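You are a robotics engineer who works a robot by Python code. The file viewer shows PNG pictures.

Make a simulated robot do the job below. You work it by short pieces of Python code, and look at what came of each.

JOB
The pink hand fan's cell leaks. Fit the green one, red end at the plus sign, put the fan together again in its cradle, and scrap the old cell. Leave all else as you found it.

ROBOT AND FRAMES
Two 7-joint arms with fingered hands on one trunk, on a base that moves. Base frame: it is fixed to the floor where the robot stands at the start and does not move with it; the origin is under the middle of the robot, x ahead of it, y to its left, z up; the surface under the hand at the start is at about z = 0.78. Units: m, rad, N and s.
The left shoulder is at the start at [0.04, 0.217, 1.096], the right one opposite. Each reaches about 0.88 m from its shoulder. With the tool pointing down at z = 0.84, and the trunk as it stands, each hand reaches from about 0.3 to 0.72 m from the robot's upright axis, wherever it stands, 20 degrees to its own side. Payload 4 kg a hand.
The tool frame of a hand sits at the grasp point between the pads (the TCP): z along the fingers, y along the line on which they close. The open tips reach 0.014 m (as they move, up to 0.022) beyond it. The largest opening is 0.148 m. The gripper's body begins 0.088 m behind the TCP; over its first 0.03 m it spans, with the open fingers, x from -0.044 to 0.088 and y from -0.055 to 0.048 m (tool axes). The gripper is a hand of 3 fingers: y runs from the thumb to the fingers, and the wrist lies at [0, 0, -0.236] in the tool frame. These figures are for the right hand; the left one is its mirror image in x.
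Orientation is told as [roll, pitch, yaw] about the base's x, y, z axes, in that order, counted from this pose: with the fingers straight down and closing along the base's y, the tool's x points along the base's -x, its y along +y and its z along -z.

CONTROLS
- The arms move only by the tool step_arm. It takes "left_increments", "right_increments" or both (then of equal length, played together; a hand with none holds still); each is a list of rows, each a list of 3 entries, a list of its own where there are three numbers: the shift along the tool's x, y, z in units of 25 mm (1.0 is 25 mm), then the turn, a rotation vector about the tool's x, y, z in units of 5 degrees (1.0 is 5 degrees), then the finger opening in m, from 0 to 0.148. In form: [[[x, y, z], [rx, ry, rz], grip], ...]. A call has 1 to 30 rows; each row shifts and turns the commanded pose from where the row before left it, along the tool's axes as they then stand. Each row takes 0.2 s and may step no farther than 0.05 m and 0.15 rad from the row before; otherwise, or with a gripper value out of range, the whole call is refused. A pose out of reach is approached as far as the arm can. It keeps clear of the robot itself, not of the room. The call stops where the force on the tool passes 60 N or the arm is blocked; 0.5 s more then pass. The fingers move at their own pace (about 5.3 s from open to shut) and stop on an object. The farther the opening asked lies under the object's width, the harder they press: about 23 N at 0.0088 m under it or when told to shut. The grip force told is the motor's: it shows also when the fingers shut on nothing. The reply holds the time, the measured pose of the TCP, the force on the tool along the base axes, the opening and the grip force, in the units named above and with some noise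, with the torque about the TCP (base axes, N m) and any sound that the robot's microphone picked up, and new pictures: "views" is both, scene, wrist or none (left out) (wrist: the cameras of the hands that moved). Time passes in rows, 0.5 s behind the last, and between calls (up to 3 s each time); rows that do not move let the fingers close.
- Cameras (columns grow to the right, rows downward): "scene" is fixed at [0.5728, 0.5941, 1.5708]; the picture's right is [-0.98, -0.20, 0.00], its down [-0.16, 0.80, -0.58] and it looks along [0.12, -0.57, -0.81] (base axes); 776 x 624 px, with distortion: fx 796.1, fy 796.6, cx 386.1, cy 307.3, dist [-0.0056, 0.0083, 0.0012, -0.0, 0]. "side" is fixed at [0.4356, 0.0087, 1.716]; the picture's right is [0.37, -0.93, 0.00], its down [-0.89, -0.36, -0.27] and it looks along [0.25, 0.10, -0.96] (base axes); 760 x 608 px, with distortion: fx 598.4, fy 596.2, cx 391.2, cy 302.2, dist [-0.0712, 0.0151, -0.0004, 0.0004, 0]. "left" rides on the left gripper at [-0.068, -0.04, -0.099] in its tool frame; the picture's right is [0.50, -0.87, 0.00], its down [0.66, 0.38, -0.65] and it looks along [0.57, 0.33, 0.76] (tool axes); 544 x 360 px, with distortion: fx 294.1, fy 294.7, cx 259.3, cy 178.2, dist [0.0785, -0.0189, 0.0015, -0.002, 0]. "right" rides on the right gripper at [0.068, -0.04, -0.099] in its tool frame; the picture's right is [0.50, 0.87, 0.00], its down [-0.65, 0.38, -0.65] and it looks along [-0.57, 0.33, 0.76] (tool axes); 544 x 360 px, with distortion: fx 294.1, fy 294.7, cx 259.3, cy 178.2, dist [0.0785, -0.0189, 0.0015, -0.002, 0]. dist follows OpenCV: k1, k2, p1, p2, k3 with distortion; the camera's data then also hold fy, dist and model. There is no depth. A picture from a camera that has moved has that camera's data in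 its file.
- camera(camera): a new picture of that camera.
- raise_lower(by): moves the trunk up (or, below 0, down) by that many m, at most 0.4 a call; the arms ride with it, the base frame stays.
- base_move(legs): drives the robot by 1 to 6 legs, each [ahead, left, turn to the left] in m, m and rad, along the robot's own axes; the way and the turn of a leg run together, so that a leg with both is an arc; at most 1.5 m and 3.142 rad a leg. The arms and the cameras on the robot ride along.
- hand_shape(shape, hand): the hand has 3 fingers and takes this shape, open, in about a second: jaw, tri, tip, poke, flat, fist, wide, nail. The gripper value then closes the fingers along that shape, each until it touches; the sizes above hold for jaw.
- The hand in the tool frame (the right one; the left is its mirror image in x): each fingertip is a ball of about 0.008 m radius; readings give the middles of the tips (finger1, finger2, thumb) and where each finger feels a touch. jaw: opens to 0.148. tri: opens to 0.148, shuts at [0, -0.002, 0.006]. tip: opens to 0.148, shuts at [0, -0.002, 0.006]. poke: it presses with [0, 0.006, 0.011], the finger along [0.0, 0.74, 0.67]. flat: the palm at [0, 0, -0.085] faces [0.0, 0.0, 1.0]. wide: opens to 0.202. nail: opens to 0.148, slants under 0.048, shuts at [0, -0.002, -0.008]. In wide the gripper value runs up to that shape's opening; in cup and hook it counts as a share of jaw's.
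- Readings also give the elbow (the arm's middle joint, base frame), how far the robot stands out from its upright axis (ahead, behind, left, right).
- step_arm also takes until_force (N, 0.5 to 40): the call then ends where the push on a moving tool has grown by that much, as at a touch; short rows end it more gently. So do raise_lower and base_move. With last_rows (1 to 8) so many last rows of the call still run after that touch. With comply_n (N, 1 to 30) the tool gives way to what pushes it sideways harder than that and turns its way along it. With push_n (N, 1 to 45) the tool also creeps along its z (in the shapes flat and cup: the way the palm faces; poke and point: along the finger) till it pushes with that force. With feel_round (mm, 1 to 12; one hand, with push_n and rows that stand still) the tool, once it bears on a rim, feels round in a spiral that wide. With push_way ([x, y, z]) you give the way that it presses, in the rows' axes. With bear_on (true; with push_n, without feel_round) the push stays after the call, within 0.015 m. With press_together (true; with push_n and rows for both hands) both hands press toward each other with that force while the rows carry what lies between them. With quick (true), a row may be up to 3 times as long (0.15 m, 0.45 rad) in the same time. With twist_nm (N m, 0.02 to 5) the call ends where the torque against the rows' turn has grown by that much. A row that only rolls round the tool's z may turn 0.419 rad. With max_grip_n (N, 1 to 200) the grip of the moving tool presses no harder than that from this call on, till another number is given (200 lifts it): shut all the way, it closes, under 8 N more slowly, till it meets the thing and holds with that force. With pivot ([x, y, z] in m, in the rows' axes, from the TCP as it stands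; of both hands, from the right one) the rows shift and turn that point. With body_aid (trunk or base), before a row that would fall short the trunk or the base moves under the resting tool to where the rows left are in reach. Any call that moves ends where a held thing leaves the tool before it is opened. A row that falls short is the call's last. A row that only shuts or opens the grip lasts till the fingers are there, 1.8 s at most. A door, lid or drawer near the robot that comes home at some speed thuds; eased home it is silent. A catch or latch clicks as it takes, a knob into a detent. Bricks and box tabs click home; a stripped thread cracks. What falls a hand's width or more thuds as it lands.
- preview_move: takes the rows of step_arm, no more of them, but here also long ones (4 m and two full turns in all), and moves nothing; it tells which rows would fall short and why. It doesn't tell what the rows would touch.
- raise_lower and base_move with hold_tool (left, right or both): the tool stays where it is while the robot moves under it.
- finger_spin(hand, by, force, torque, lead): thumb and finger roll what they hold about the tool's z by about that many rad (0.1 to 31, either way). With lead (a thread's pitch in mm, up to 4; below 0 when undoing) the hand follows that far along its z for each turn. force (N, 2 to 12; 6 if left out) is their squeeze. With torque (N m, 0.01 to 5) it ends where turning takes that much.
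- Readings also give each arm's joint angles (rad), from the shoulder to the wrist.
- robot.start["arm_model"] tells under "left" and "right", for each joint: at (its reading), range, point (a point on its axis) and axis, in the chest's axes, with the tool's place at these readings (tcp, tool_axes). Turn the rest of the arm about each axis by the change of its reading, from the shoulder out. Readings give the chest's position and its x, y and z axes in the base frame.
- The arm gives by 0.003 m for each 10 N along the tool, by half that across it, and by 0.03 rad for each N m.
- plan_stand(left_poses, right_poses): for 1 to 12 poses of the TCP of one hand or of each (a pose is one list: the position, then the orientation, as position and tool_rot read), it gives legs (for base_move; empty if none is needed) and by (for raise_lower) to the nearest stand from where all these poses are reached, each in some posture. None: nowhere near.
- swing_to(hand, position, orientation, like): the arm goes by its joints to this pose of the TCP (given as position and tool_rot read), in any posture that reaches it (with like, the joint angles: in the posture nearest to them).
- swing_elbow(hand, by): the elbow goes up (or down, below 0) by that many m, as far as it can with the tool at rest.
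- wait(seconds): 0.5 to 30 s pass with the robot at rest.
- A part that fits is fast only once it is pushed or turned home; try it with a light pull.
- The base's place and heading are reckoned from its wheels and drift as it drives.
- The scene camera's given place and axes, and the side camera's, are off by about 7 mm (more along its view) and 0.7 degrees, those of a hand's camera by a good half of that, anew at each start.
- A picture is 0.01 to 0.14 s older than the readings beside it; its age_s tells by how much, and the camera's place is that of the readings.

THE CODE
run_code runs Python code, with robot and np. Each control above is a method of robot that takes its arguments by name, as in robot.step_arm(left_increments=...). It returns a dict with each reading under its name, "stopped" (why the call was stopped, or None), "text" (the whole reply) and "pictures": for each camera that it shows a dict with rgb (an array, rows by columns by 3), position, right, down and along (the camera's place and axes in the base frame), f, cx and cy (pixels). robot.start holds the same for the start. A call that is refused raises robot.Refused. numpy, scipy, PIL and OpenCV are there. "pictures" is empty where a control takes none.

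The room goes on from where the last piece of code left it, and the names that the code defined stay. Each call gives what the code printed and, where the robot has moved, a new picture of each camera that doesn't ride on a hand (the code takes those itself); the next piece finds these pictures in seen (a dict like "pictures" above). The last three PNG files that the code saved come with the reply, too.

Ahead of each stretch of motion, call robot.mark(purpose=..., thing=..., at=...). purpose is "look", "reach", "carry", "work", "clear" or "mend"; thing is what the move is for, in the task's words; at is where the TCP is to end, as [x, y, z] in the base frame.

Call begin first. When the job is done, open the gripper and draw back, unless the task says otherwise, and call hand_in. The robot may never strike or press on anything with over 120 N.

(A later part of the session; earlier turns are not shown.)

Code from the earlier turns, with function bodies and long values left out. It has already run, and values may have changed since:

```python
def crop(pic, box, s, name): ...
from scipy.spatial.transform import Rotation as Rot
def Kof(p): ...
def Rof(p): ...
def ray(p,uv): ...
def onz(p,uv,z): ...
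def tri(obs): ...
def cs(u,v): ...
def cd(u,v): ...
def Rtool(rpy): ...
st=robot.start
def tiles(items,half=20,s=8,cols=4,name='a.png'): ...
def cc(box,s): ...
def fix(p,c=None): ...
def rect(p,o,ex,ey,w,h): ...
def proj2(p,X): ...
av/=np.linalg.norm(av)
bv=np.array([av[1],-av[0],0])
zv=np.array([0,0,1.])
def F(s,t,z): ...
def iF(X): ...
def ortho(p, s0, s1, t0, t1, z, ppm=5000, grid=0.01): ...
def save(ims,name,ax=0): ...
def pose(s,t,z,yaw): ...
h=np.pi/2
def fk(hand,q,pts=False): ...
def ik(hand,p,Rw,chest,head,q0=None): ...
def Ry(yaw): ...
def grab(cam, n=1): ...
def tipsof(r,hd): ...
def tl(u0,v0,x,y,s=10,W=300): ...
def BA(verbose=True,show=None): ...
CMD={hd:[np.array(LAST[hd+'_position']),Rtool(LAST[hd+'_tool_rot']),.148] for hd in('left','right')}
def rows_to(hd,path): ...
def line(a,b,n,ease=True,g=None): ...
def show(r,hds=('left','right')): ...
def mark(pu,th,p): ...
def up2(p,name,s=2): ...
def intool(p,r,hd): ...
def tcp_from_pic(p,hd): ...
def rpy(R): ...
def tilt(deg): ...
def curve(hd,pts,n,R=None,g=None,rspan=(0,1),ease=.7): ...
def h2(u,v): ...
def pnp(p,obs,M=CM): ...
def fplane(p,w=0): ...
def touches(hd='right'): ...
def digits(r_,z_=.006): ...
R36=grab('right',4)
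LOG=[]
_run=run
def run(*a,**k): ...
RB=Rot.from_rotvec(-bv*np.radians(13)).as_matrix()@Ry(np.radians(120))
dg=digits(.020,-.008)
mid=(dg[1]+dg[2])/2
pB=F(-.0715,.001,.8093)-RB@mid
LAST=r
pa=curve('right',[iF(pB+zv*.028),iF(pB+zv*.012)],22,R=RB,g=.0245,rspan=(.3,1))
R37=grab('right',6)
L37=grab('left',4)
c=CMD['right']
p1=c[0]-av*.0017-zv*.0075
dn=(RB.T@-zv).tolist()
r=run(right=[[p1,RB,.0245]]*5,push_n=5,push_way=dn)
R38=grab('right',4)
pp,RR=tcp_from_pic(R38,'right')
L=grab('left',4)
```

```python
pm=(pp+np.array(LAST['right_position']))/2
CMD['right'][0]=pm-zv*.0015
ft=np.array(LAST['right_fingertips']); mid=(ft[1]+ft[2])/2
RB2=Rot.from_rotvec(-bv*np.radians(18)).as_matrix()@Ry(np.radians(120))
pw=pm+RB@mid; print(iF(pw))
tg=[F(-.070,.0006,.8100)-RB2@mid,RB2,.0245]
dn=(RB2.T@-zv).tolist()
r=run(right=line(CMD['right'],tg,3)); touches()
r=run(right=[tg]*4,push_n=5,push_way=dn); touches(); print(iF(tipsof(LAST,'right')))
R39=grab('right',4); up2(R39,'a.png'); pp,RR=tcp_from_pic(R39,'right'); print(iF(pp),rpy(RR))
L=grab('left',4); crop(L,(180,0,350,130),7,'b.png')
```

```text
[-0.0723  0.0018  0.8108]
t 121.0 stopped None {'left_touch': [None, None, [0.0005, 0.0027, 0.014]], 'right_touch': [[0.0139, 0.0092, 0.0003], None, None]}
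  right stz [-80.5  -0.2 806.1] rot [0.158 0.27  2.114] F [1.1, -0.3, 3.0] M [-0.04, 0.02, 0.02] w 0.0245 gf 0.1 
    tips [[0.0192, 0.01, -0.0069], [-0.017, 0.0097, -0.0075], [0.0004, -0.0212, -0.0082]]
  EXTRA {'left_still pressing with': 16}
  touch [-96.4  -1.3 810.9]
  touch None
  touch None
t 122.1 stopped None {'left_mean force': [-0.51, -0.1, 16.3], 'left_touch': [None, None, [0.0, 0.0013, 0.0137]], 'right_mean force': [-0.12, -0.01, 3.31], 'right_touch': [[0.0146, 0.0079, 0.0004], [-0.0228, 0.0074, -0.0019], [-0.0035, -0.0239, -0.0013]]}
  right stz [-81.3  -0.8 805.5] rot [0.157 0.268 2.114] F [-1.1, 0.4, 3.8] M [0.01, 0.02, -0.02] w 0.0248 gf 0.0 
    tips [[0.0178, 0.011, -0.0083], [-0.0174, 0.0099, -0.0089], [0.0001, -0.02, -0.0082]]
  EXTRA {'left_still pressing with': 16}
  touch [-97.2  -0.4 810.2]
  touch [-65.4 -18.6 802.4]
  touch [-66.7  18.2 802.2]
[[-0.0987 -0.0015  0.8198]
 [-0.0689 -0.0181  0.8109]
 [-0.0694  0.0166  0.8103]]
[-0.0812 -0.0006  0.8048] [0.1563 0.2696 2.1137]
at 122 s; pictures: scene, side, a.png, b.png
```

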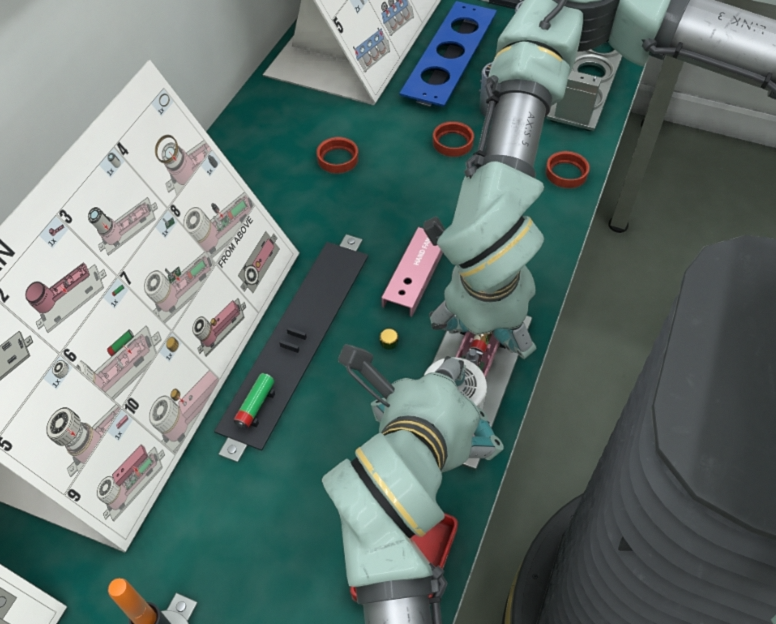

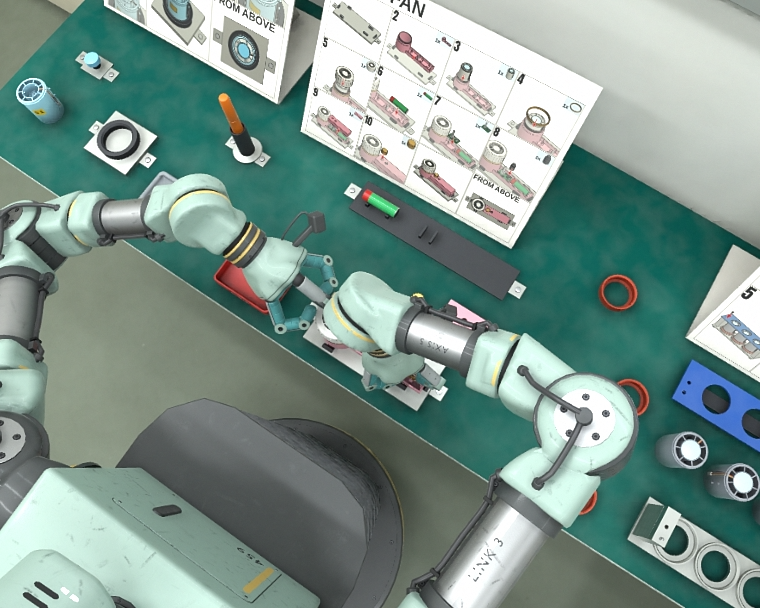

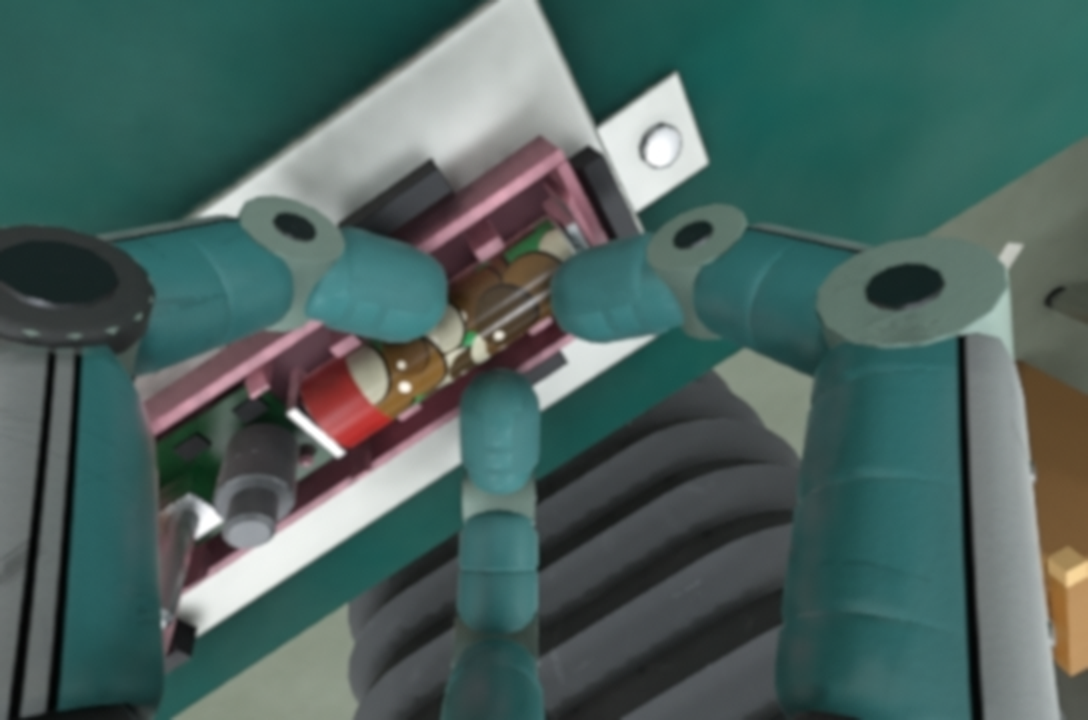

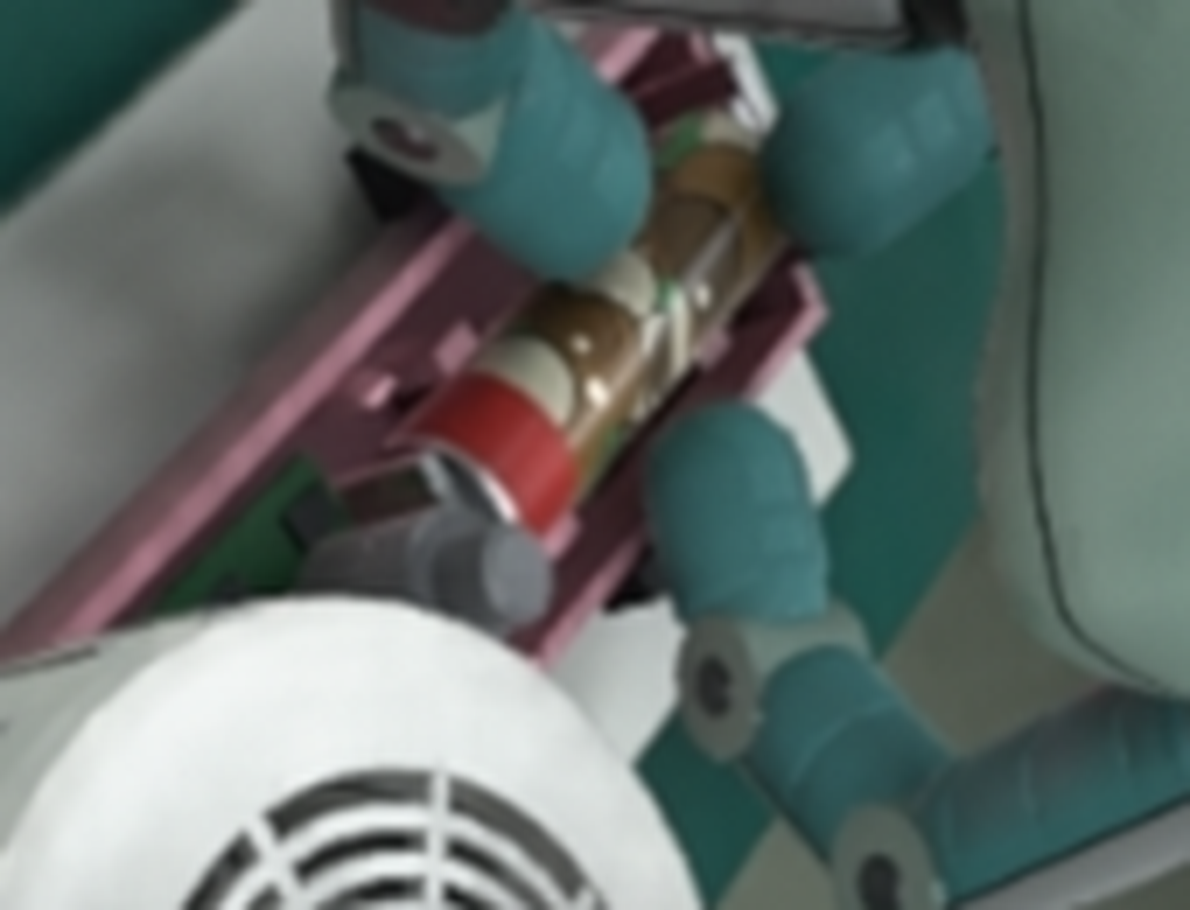

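```python
c=CMD['right']
r=run(right=[[c[0],c[1],.0205]]*3,push_n=8,push_way=dn,max_grip_n=10); touches(); print(iF(tipsof(LAST,'right')))
c=CMD['right']
r=run(right=[[c[0],c[1],.015]]*2); touches(); print(iF(tipsof(LAST,'right')))
R40=grab('right',4); up2(R40,'a.png'); pp,RR=tcp_from_pic(R40,'right'); print(iF(pp),rpy(RR))
L=grab('left',4); crop(L,(180,0,350,130),7,'b.png')
```

```text
t 124.1 stopped None {'left_mean force': [-0.62, -0.23, 16.34], 'left_touch': [None, None, [0.001, 0.0015, 0.0141]], 'right_mean force': [1.13, -0.12, 7.59], 'right_touch': [[0.0072, 0.0052, -0.004], [-0.0145, 0.0046, -0.0016], [-0.0032, -0.0174, -0.0018]]}
  right stz [-82.8  -0.6 803.9] rot [0.154 0.271 2.111] F [1.7, -0.3, 8.1] M [0.03, -0.07, 0.01] w 0.022 gf 4.0 
    tips [[0.0125, 0.0072, -0.011], [-0.0145, 0.0088, -0.0085], [0.0004, -0.0174, -0.0089]]
  EXTRA {'left_still pressing with': 16}
  touch [-90.   -1.6 810.4]
  touch [-72.5 -11.8 802.2]
  touch [-71.4  12.9 802.2]
[[-0.0932 -0.0007  0.8188]
 [-0.0724 -0.0155  0.8094]
 [-0.0722  0.0147  0.8099]]
t 124.9 stopped None {'left_mean force': [-0.49, -0.12, 16.88], 'left_touch': [None, None, [0.0012, 0.0015, 0.0137]], 'right_mean force': [1.88, -0.16, 7.17], 'right_touch': [None, [-0.0123, 0.0037, -0.0015], [-0.0046, -0.014, -0.003]]}
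  right stz [-80.6   0.3 802.7] rot [0.15  0.27  2.108] F [3.0, 0.4, 7.2] M [0.06, -0.07, -0.1] w 0.0186 gf 9.9 
    tips [[0.0065, 0.004, -0.0135], [-0.0136, 0.0096, -0.009], [0.0002, -0.0176, -0.009]]
  EXTRA {'left_still pressing with': 16}
  touch None
  touch [-71.7  -9.  801.4]
  touch [-69.3  10.2 802.3]
[[-0.0838 -0.0001  0.8179]
 [-0.0711 -0.0148  0.809 ]
 [-0.0697  0.0156  0.8088]]
[-0.082   0.0016  0.8034] [0.1505 0.2705 2.1094]
at 125 s; pictures: scene, side, a.png, b.png
```

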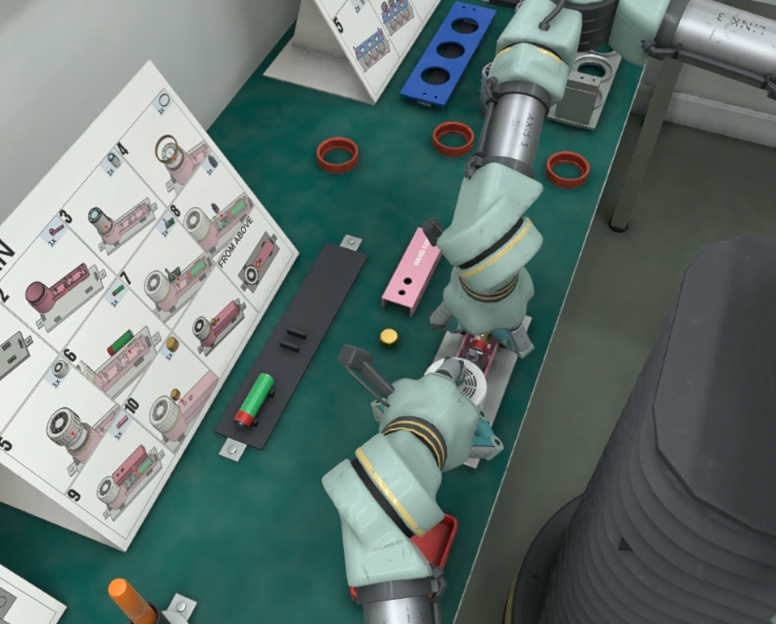

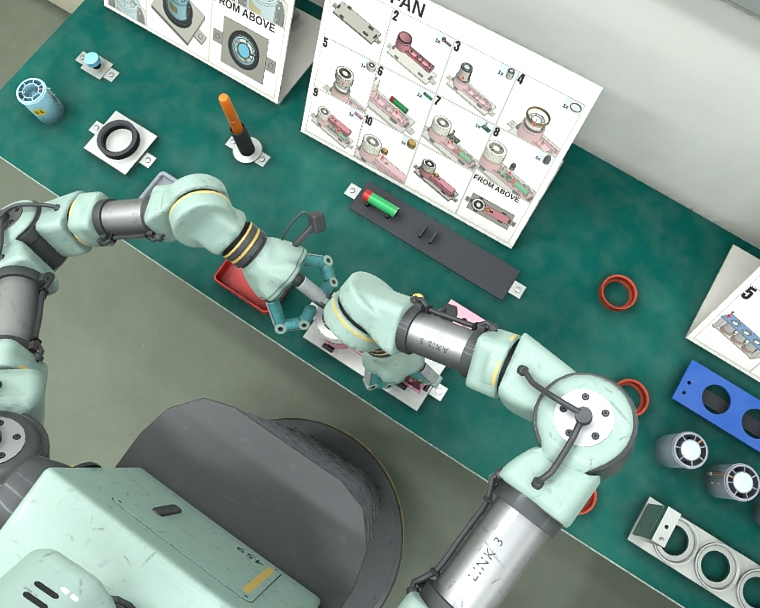

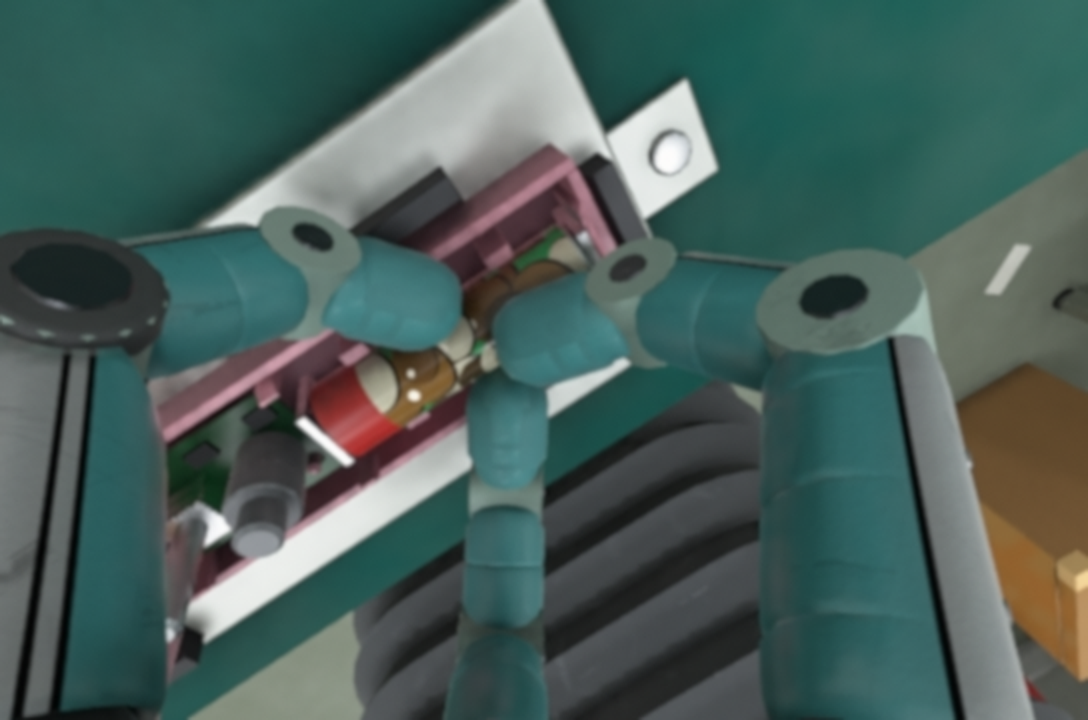

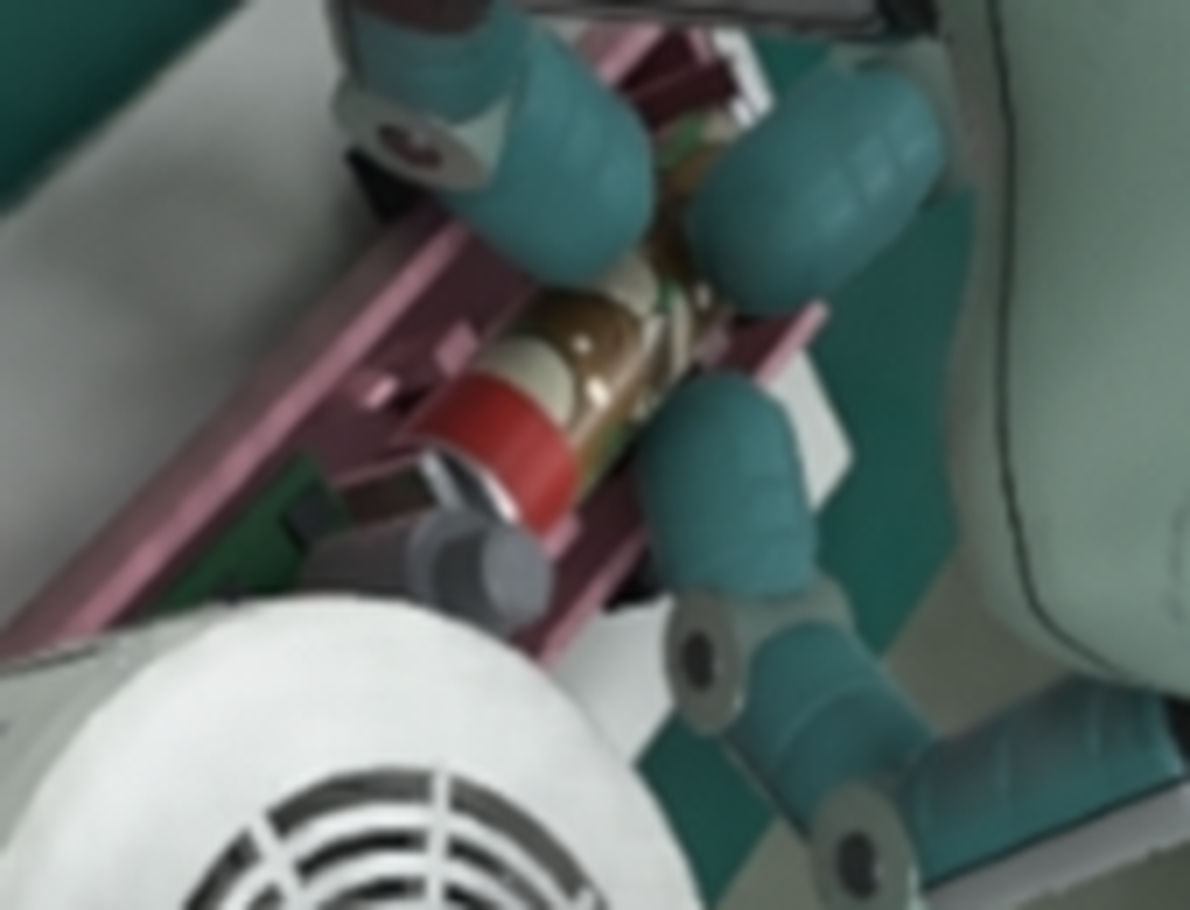

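```python
c=CMD['right']; p0=c[0]+bv*.0008
mark('work',"the old cell",c[0]+zv*.03)
pa=[[p0,c[1],.012]]*2+[[p0+zv*z,c[1],.012] for z in(.003,.007,.011)]
r=run(right=pa,max_grip_n=13); touches(); show(r,['left'])
R41=grab('right',4); up2(R41,'a.png'); pp,RR=tcp_from_pic(R41,'right'); print(iF(pp),rpy(RR))
L=grab('left',4); crop(L,(180,0,350,130),7,'b.png')
```

```text
t 126.8 stopped stopped in row 5 (right hand): the held thing left the tool; the commanded pose is now the measured one {'left_touch': [None, None, [0.001, 0.0017, 0.0142]], 'right_touch': [None, [-0.0093, -0.0022, -0.0019], [-0.0048, -0.0066, -0.0027]]}
  right stz [-80.6   0.6 812.5] rot [0.156 0.27  2.113] F [0.2, 0.4, 2.1] M [0.04, -0.03, 0.02] w 0.0118 gf 0.0 
    tips [[0.0112, 0.0064, -0.0091], [-0.0108, 0.0065, -0.0099], [-0.0004, -0.0129, -0.0097]]
  EXTRA {'left_still pressing with': 16, 'stopped in row 5 (right hand)': 'the held thing left the tool; the commanded pose is now the measured one'}
  touch None
  touch [-71.3  -2.1 811.5]
  touch [-72.7   3.9 812.8]
t 126.8 stopped stopped in row 5 (right hand): the held thing left the tool; the commanded pose is now the measured one {'left_touch': [None, None, [0.001, 0.0017, 0.0142]], 'right_touch': [None, [-0.0093, -0.0022, -0.0019], [-0.0048, -0.0066, -0.0027]]}
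  left stz [ 52.1   2.  875. ] rot [-0.973 -0.004  0.003] F [-1.1, -0.2, 16.5] M [-0.17, 0.02, -0.03] w 0.0 gf 0.0 
    tips [[-0.016, 0.0103, -0.0328], [0.0159, 0.009, -0.0317], [-0.0008, 0.0008, 0.0059]]
[-0.0828 -0.0002  0.8117] [0.1559 0.2702 2.1127]
at 127 s; pictures: scene, side, a.png, b.png
```

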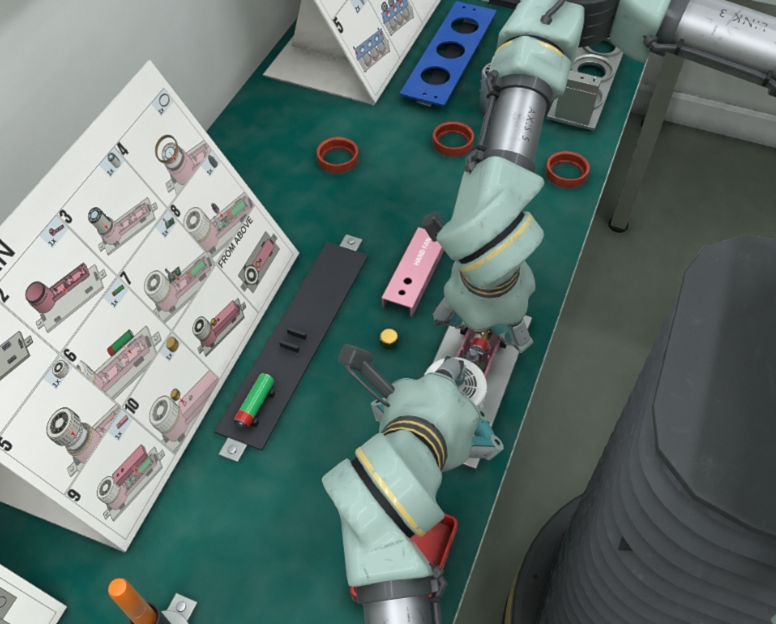

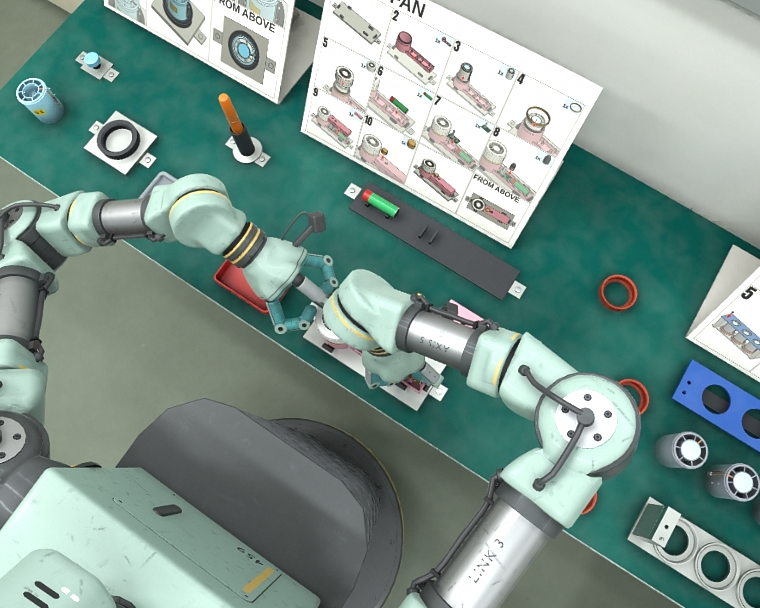

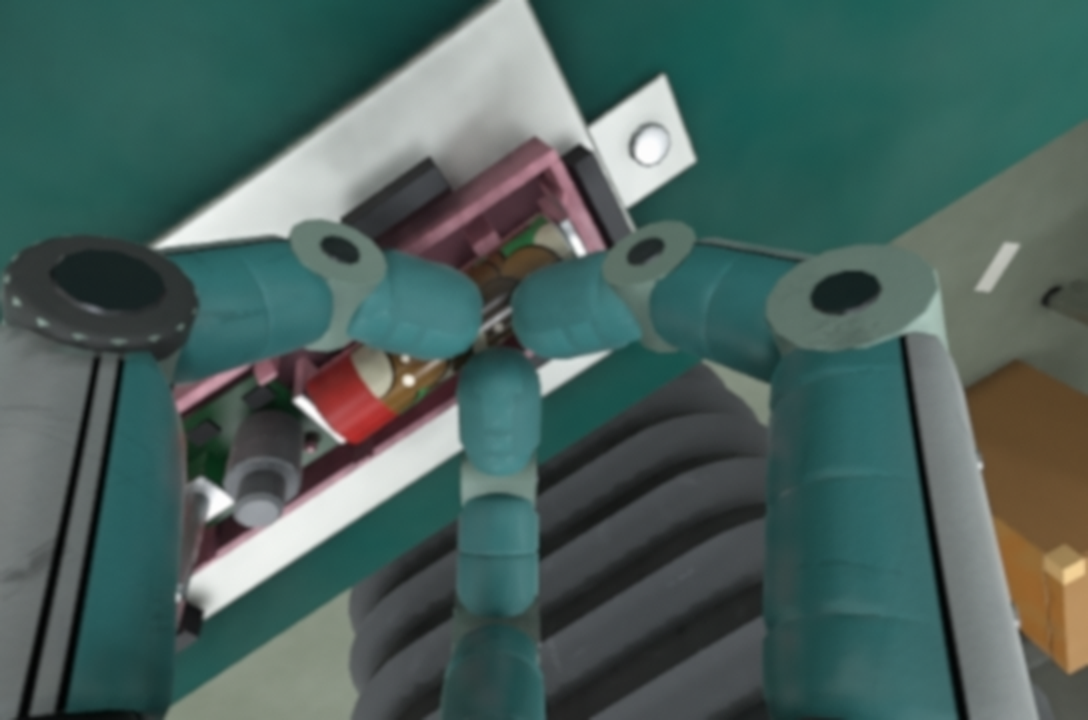

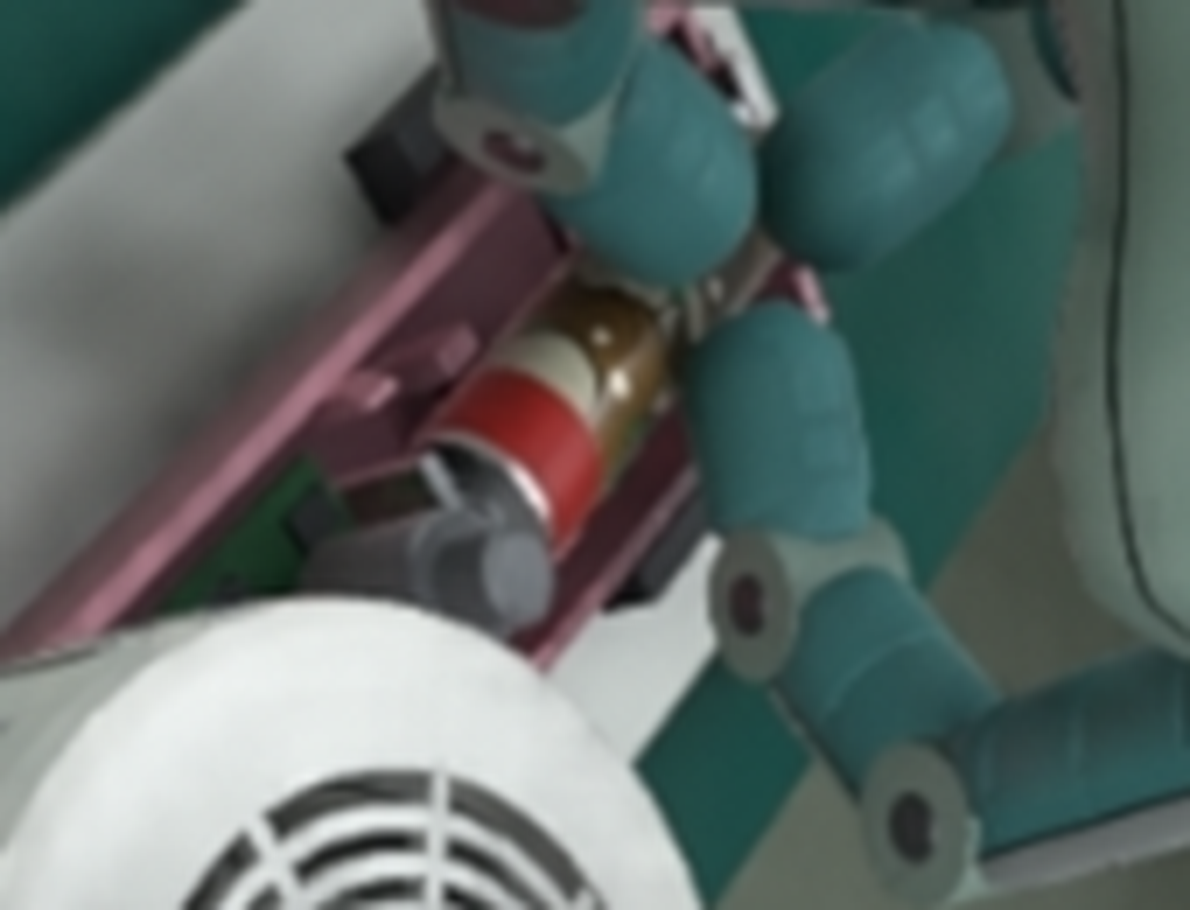

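```python
pm=(pp+np.array(LAST['right_position']))/2
CMD['right']=[pm,Rtool(LAST['right_tool_rot']),.012]
mark('mend',"the old cell",pm-zv*.008)
tg=[pm+zv*.0008,RB2,.0255]
r=run(right=[tg]*2); touches()
R42=grab('right',6); up2(R42,'a.png'); pp,RR=tcp_from_pic(R42,'right'); print(iF(pp),rpy(RR))
L=grab('left',4); crop(L,(180,0,350,130),7,'b.png')
save([ortho(fix(p),-.125,.02,-.028,.032,.8018,7000) for p in(R37,R41,R42)],'c.png')
```

```text
t 127.5 stopped None {'left_touch': [None, None, [0.0008, 0.0019, 0.0144]]}
  right stz [-80.9   0.7 812.9] rot [0.156 0.27  2.113] F [0.7, 0.5, -0.6] M [0.01, 0.01, -0.02] w 0.0255 gf 0.1 
    tips [[0.018, 0.0107, -0.0079], [-0.019, 0.0112, -0.0082], [0.0001, -0.0212, -0.0078]]
  EXTRA {'left_still pressing with': 16}
[-0.0831 -0.0003  0.812 ] [0.1562 0.2701 2.1132]
at 128 s; pictures: scene, side, a.png, b.png, c.png
```

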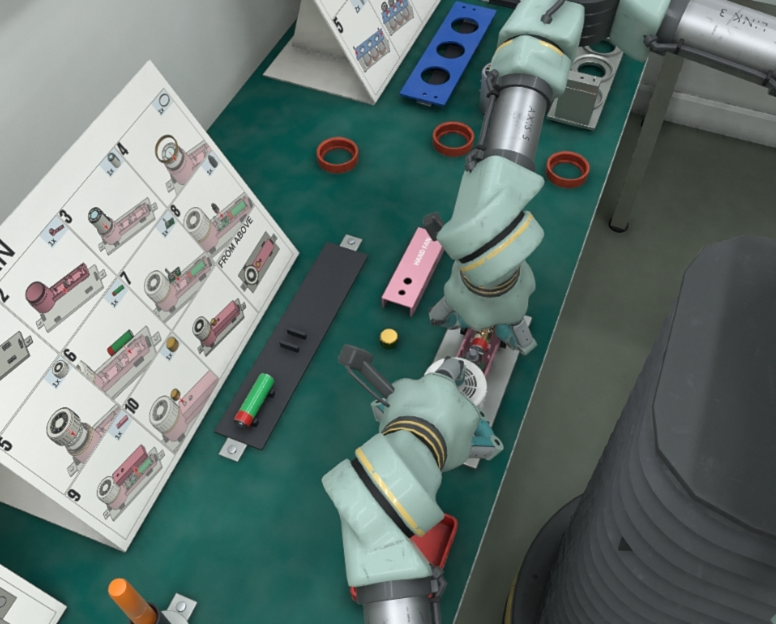

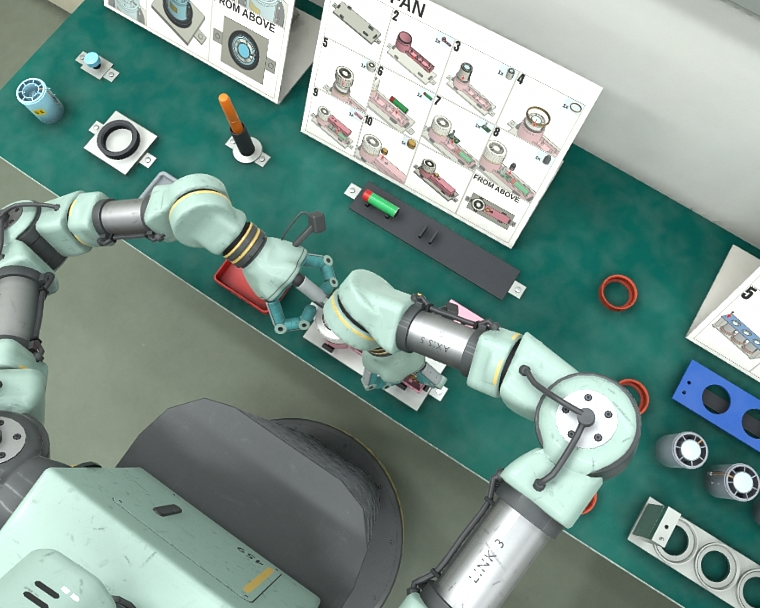

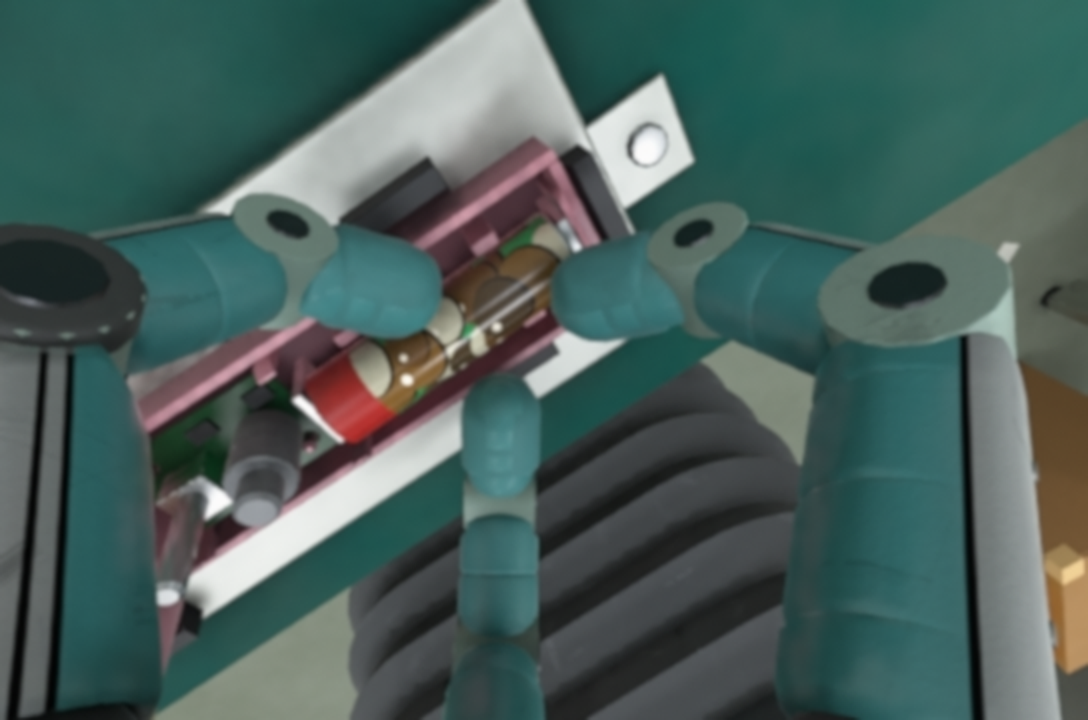

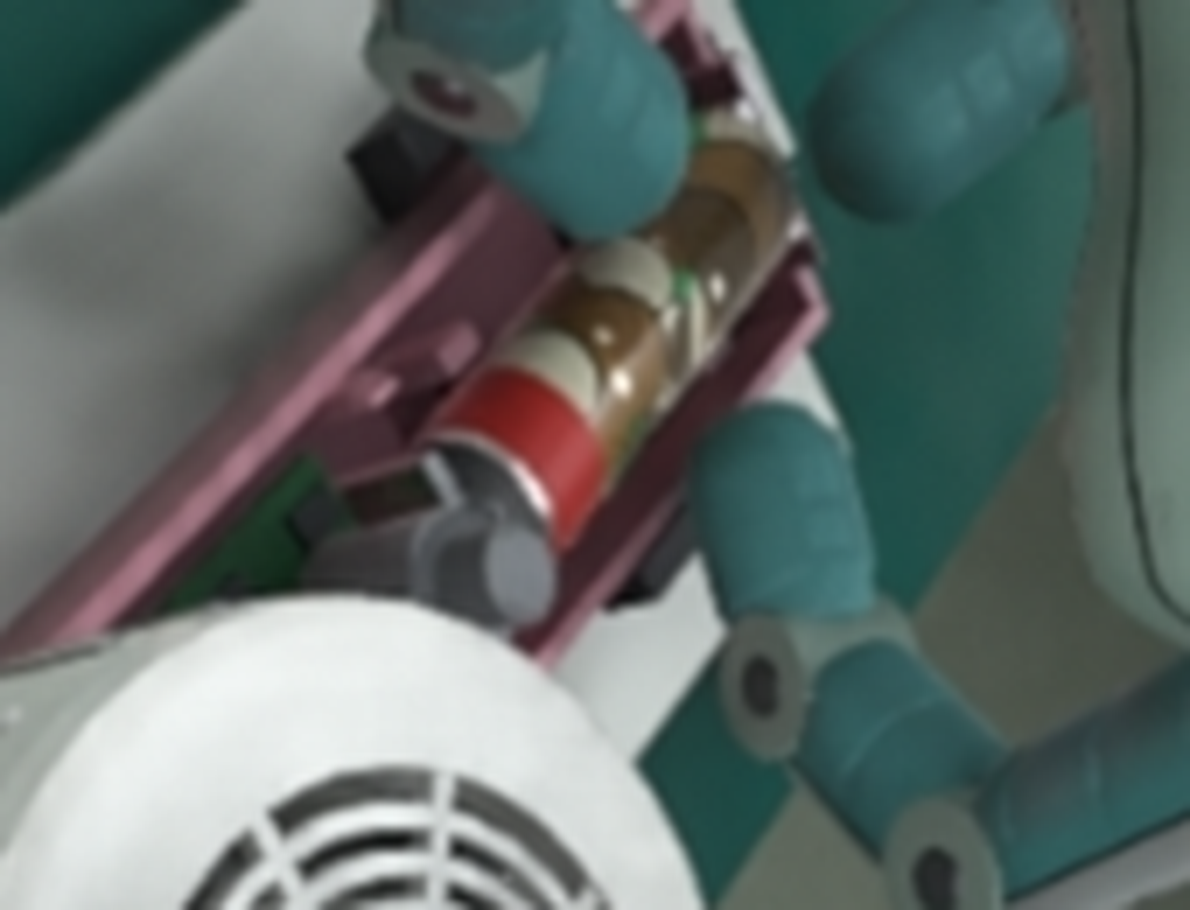

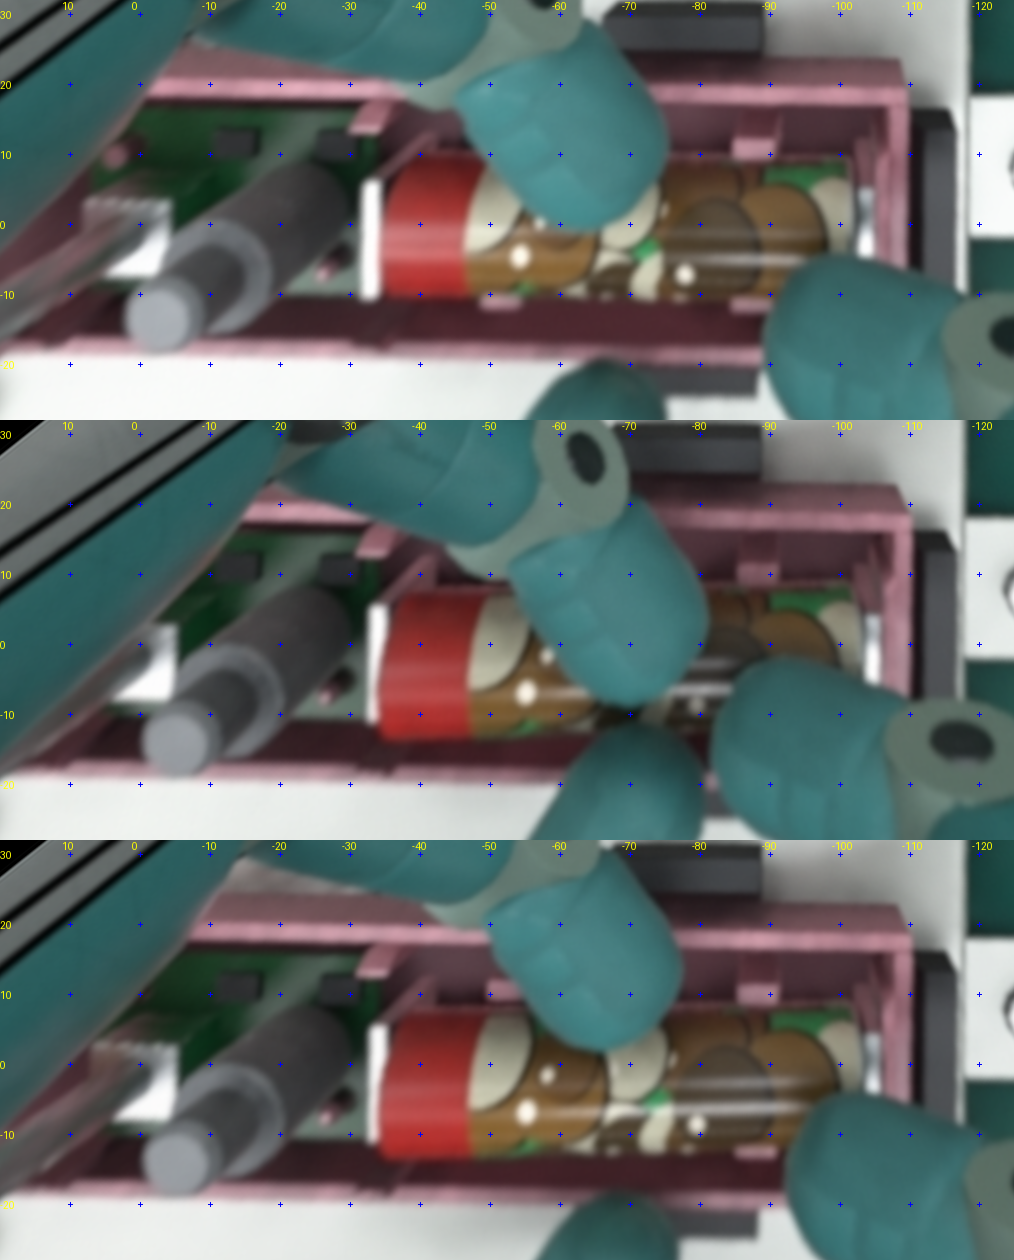

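```python
pm=(pp+np.array(LAST['right_position']))/2
CMD['right'][0]=pm
ft=np.array(LAST['right_fingertips']); mid=(ft[1]+ft[2])/2
RB3=Rot.from_rotvec(-bv*np.radians(22)).as_matrix()@Ry(np.radians(120)); dn=(RB3.T@-zv).tolist()
tg=[F(-.0635,.0001,.8105)-RB3@mid,RB3,.0255]
r=run(right=line(CMD['right'],tg,4)); touches()
r=run(right=[tg]*3,push_n=6,push_way=dn); touches(); print(iF(tipsof(LAST,'right')))
c=CMD['right']
r=run(right=[[c[0],c[1],.013]]*3,max_grip_n=12); touches(); print(iF(tipsof(LAST,'right')))
R43=grab('right',4); up2(R43,'a.png'); pp,RR=tcp_from_pic(R43,'right'); print(iF(pp),rpy(RR))
L=grab('left',4); crop(L,(180,0,350,130),7,'b.png')
```

```text
t 129.3 stopped None {'left_touch': [None, None, [0.0014, 0.0022, 0.0136]], 'right_touch': [None, None, [-0.0051, -0.0243, -0.002]]}
  right stz [-76.3   2.  805.7] rot [0.197 0.329 2.126] F [-0.4, 0.8, 1.3] M [0.07, -0.06, -0.02] w 0.0263 gf 0.1 
    tips [[0.0184, 0.0112, -0.0076], [-0.0176, 0.0101, -0.0077], [-0.0002, -0.0196, -0.007]]
  EXTRA {'left_still pressing with': 16}
  touch None
  touch None
  touch [-60.2  20.5 801.4]
t 130.1 stopped None {'left_mean force': [-0.19, 0.58, 17.11], 'left_touch': [None, None, [0.001, 0.0027, 0.0142]], 'right_mean force': [0.61, 0.13, 3.18], 'right_touch': [None, [-0.0207, 0.007, -0.0011], [-0.0051, -0.0229, -0.0022]]}
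  right stz [-76.2   1.3 806.1] rot [0.194 0.33  2.124] F [1.5, 1.1, 4.6] M [0.04, -0.05, 0.01] w 0.0264 gf 0.1 
    tips [[0.0184, 0.0112, -0.0076], [-0.0176, 0.0101, -0.0077], [0.0006, -0.0201, -0.0087]]
  EXTRA {'left_still pressing with': 16}
  touch None
  touch [-62.4 -15.1 801.7]
  touch [-60.7  18.6 802.3]
[[-0.0934  0.0007  0.8212]
 [-0.0639 -0.0163  0.8094]
 [-0.0642  0.019   0.8107]]
t 131.5 stopped None {'left_mean force': [-0.63, 0.25, 16.81], 'left_touch': [None, None, [0.0007, 0.0013, 0.0137]], 'right_mean force': [0.23, 0.17, 3.62], 'right_touch': [None, [-0.0157, 0.0041, -0.0024], [-0.004, -0.0103, -0.002]]}
  right stz [-75.2   2.1 805.2] rot [0.195 0.328 2.122] F [1.4, 0.0, 2.1] M [0.03, 0.04, -0.06] w 0.0171 gf 12.1 
    tips [[0.0054, 0.0025, -0.0139], [-0.0168, 0.0102, -0.0092], [-0.0003, -0.0164, -0.0093]]
  EXTRA {'left_still pressing with': 16}
  touch None
  touch [-63.6  -9.2 803.1]
  touch [-66.5   9.1 803.9]
[[-0.0756  0.0026  0.8203]
 [-0.063  -0.0151  0.8102]
 [-0.064   0.0162  0.8107]]
[-0.0766  0.0026  0.8053] [0.1958 0.3308 2.1221]
at 132 s; pictures: scene, side, a.png, b.png
```

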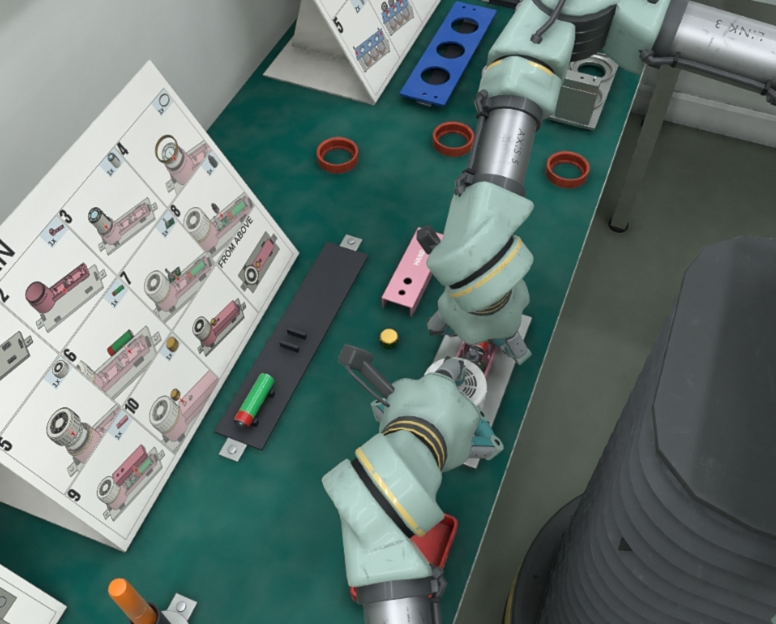

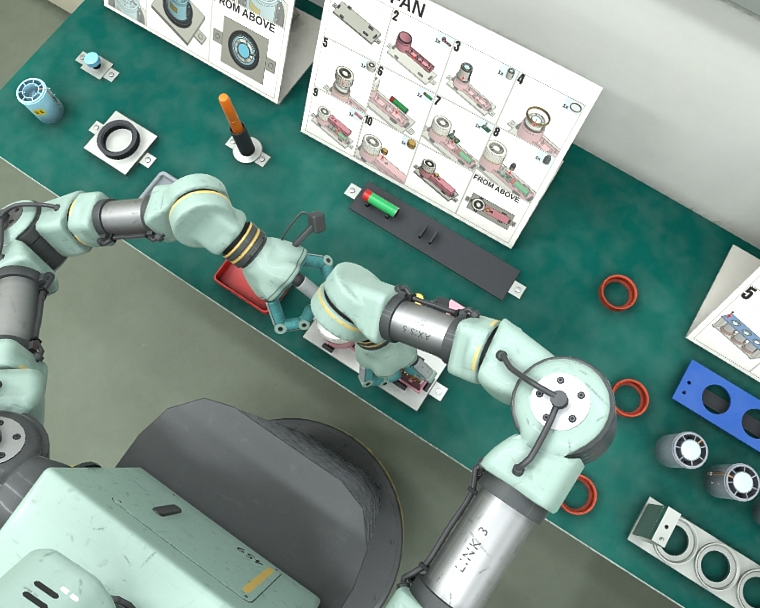

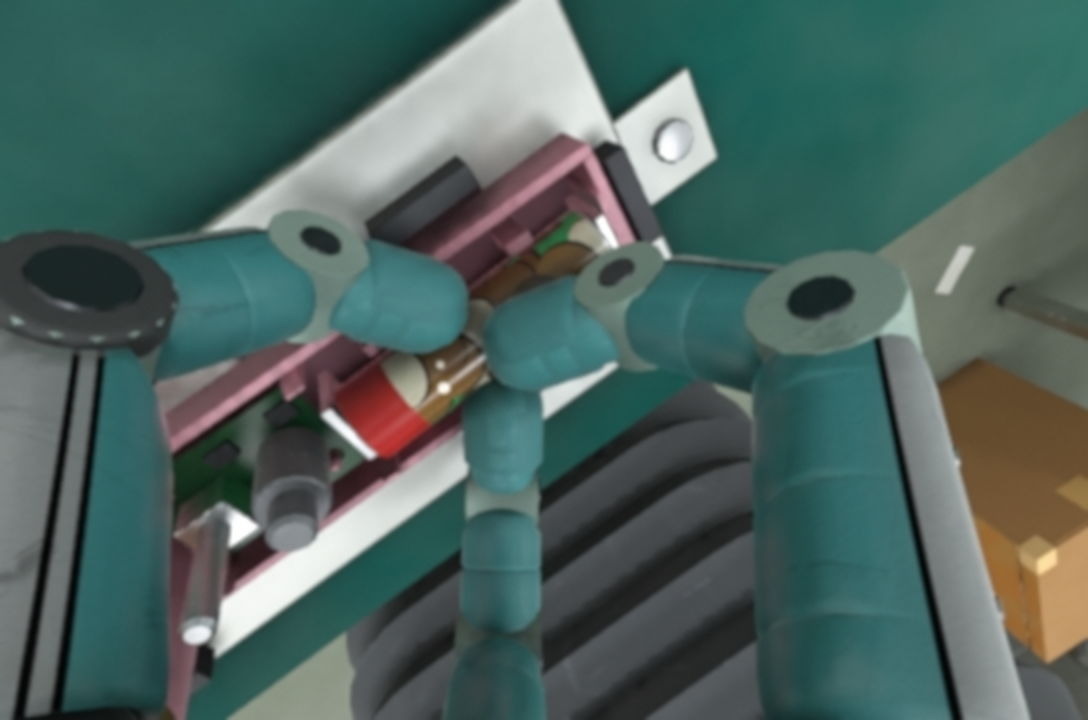

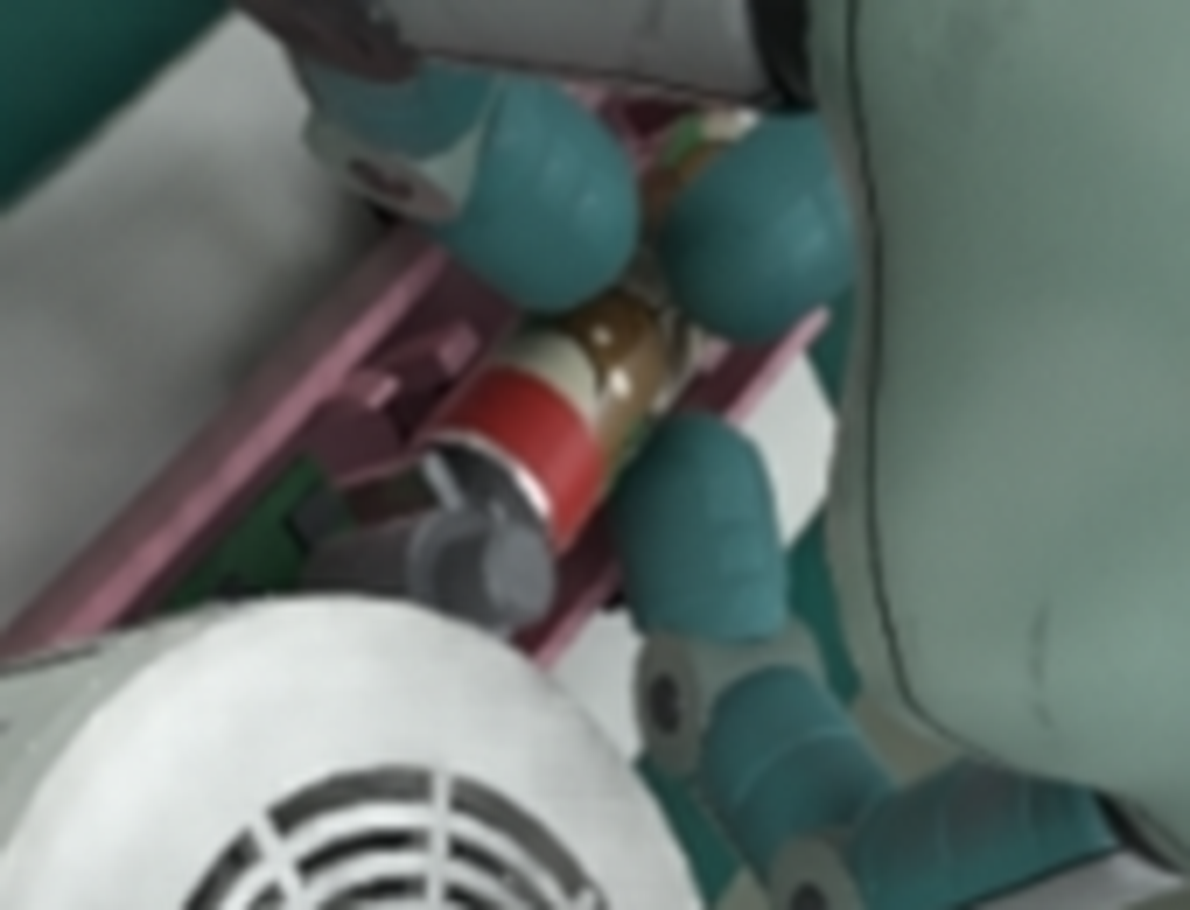

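```python
c=CMD['right']; p0=c[0]-bv*.0003
mark('work',"the old cell",c[0]+zv*.03)
pa=[[p0+zv*z,c[1],.013] for z in(.002,.004)]
r=run(right=pa); touches(); show(r,['left'])
R44=grab('right',4); up2(R44,'a.png'); pp,RR=tcp_from_pic(R44,'right'); print(iF(pp),rpy(RR))
L=grab('left',4); crop(L,(180,0,350,130),7,'b.png')
```

```text
t 132.5 stopped None {'left_touch': [None, None, [0.0011, 0.0013, 0.0135]], 'right_touch': [None, [-0.0144, 0.0026, -0.0005], [-0.0053, -0.0115, -0.0011]]}
  right stz [-76.4   1.9 806.2] rot [0.198 0.33  2.123] F [-0.2, 2.2, -4.1] M [-0.05, -0.02, -0.02] w 0.0163 gf 9.7 
    tips [[0.0071, 0.0036, -0.0135], [-0.0163, 0.0098, -0.0082], [0.0001, -0.0153, -0.0074]]
  EXTRA {'left_still pressing with': 16}
  touch None
  touch [-65.8  -7.5 802.5]
  touch [-66.4   9.3 803.4]
t 132.5 stopped None {'left_touch': [None, None, [0.0011, 0.0013, 0.0135]], 'right_touch': [None, [-0.0144, 0.0026, -0.0005], [-0.0053, -0.0115, -0.0011]]}
  left stz [ 52.6   2.2 874.6] rot [-0.973 -0.004  0.003] F [-1.8, 0.5, 16.7] M [-0.15, 0.03, -0.02] w 0.0 gf 0.0 
    tips [[-0.016, 0.0103, -0.0328], [0.0159, 0.009, -0.0317], [0.001, -0.001, 0.0057]]
[-0.077   0.001   0.8065] [0.1969 0.3302 2.1255]
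at 132 s; pictures: scene, side, a.png, b.png
```

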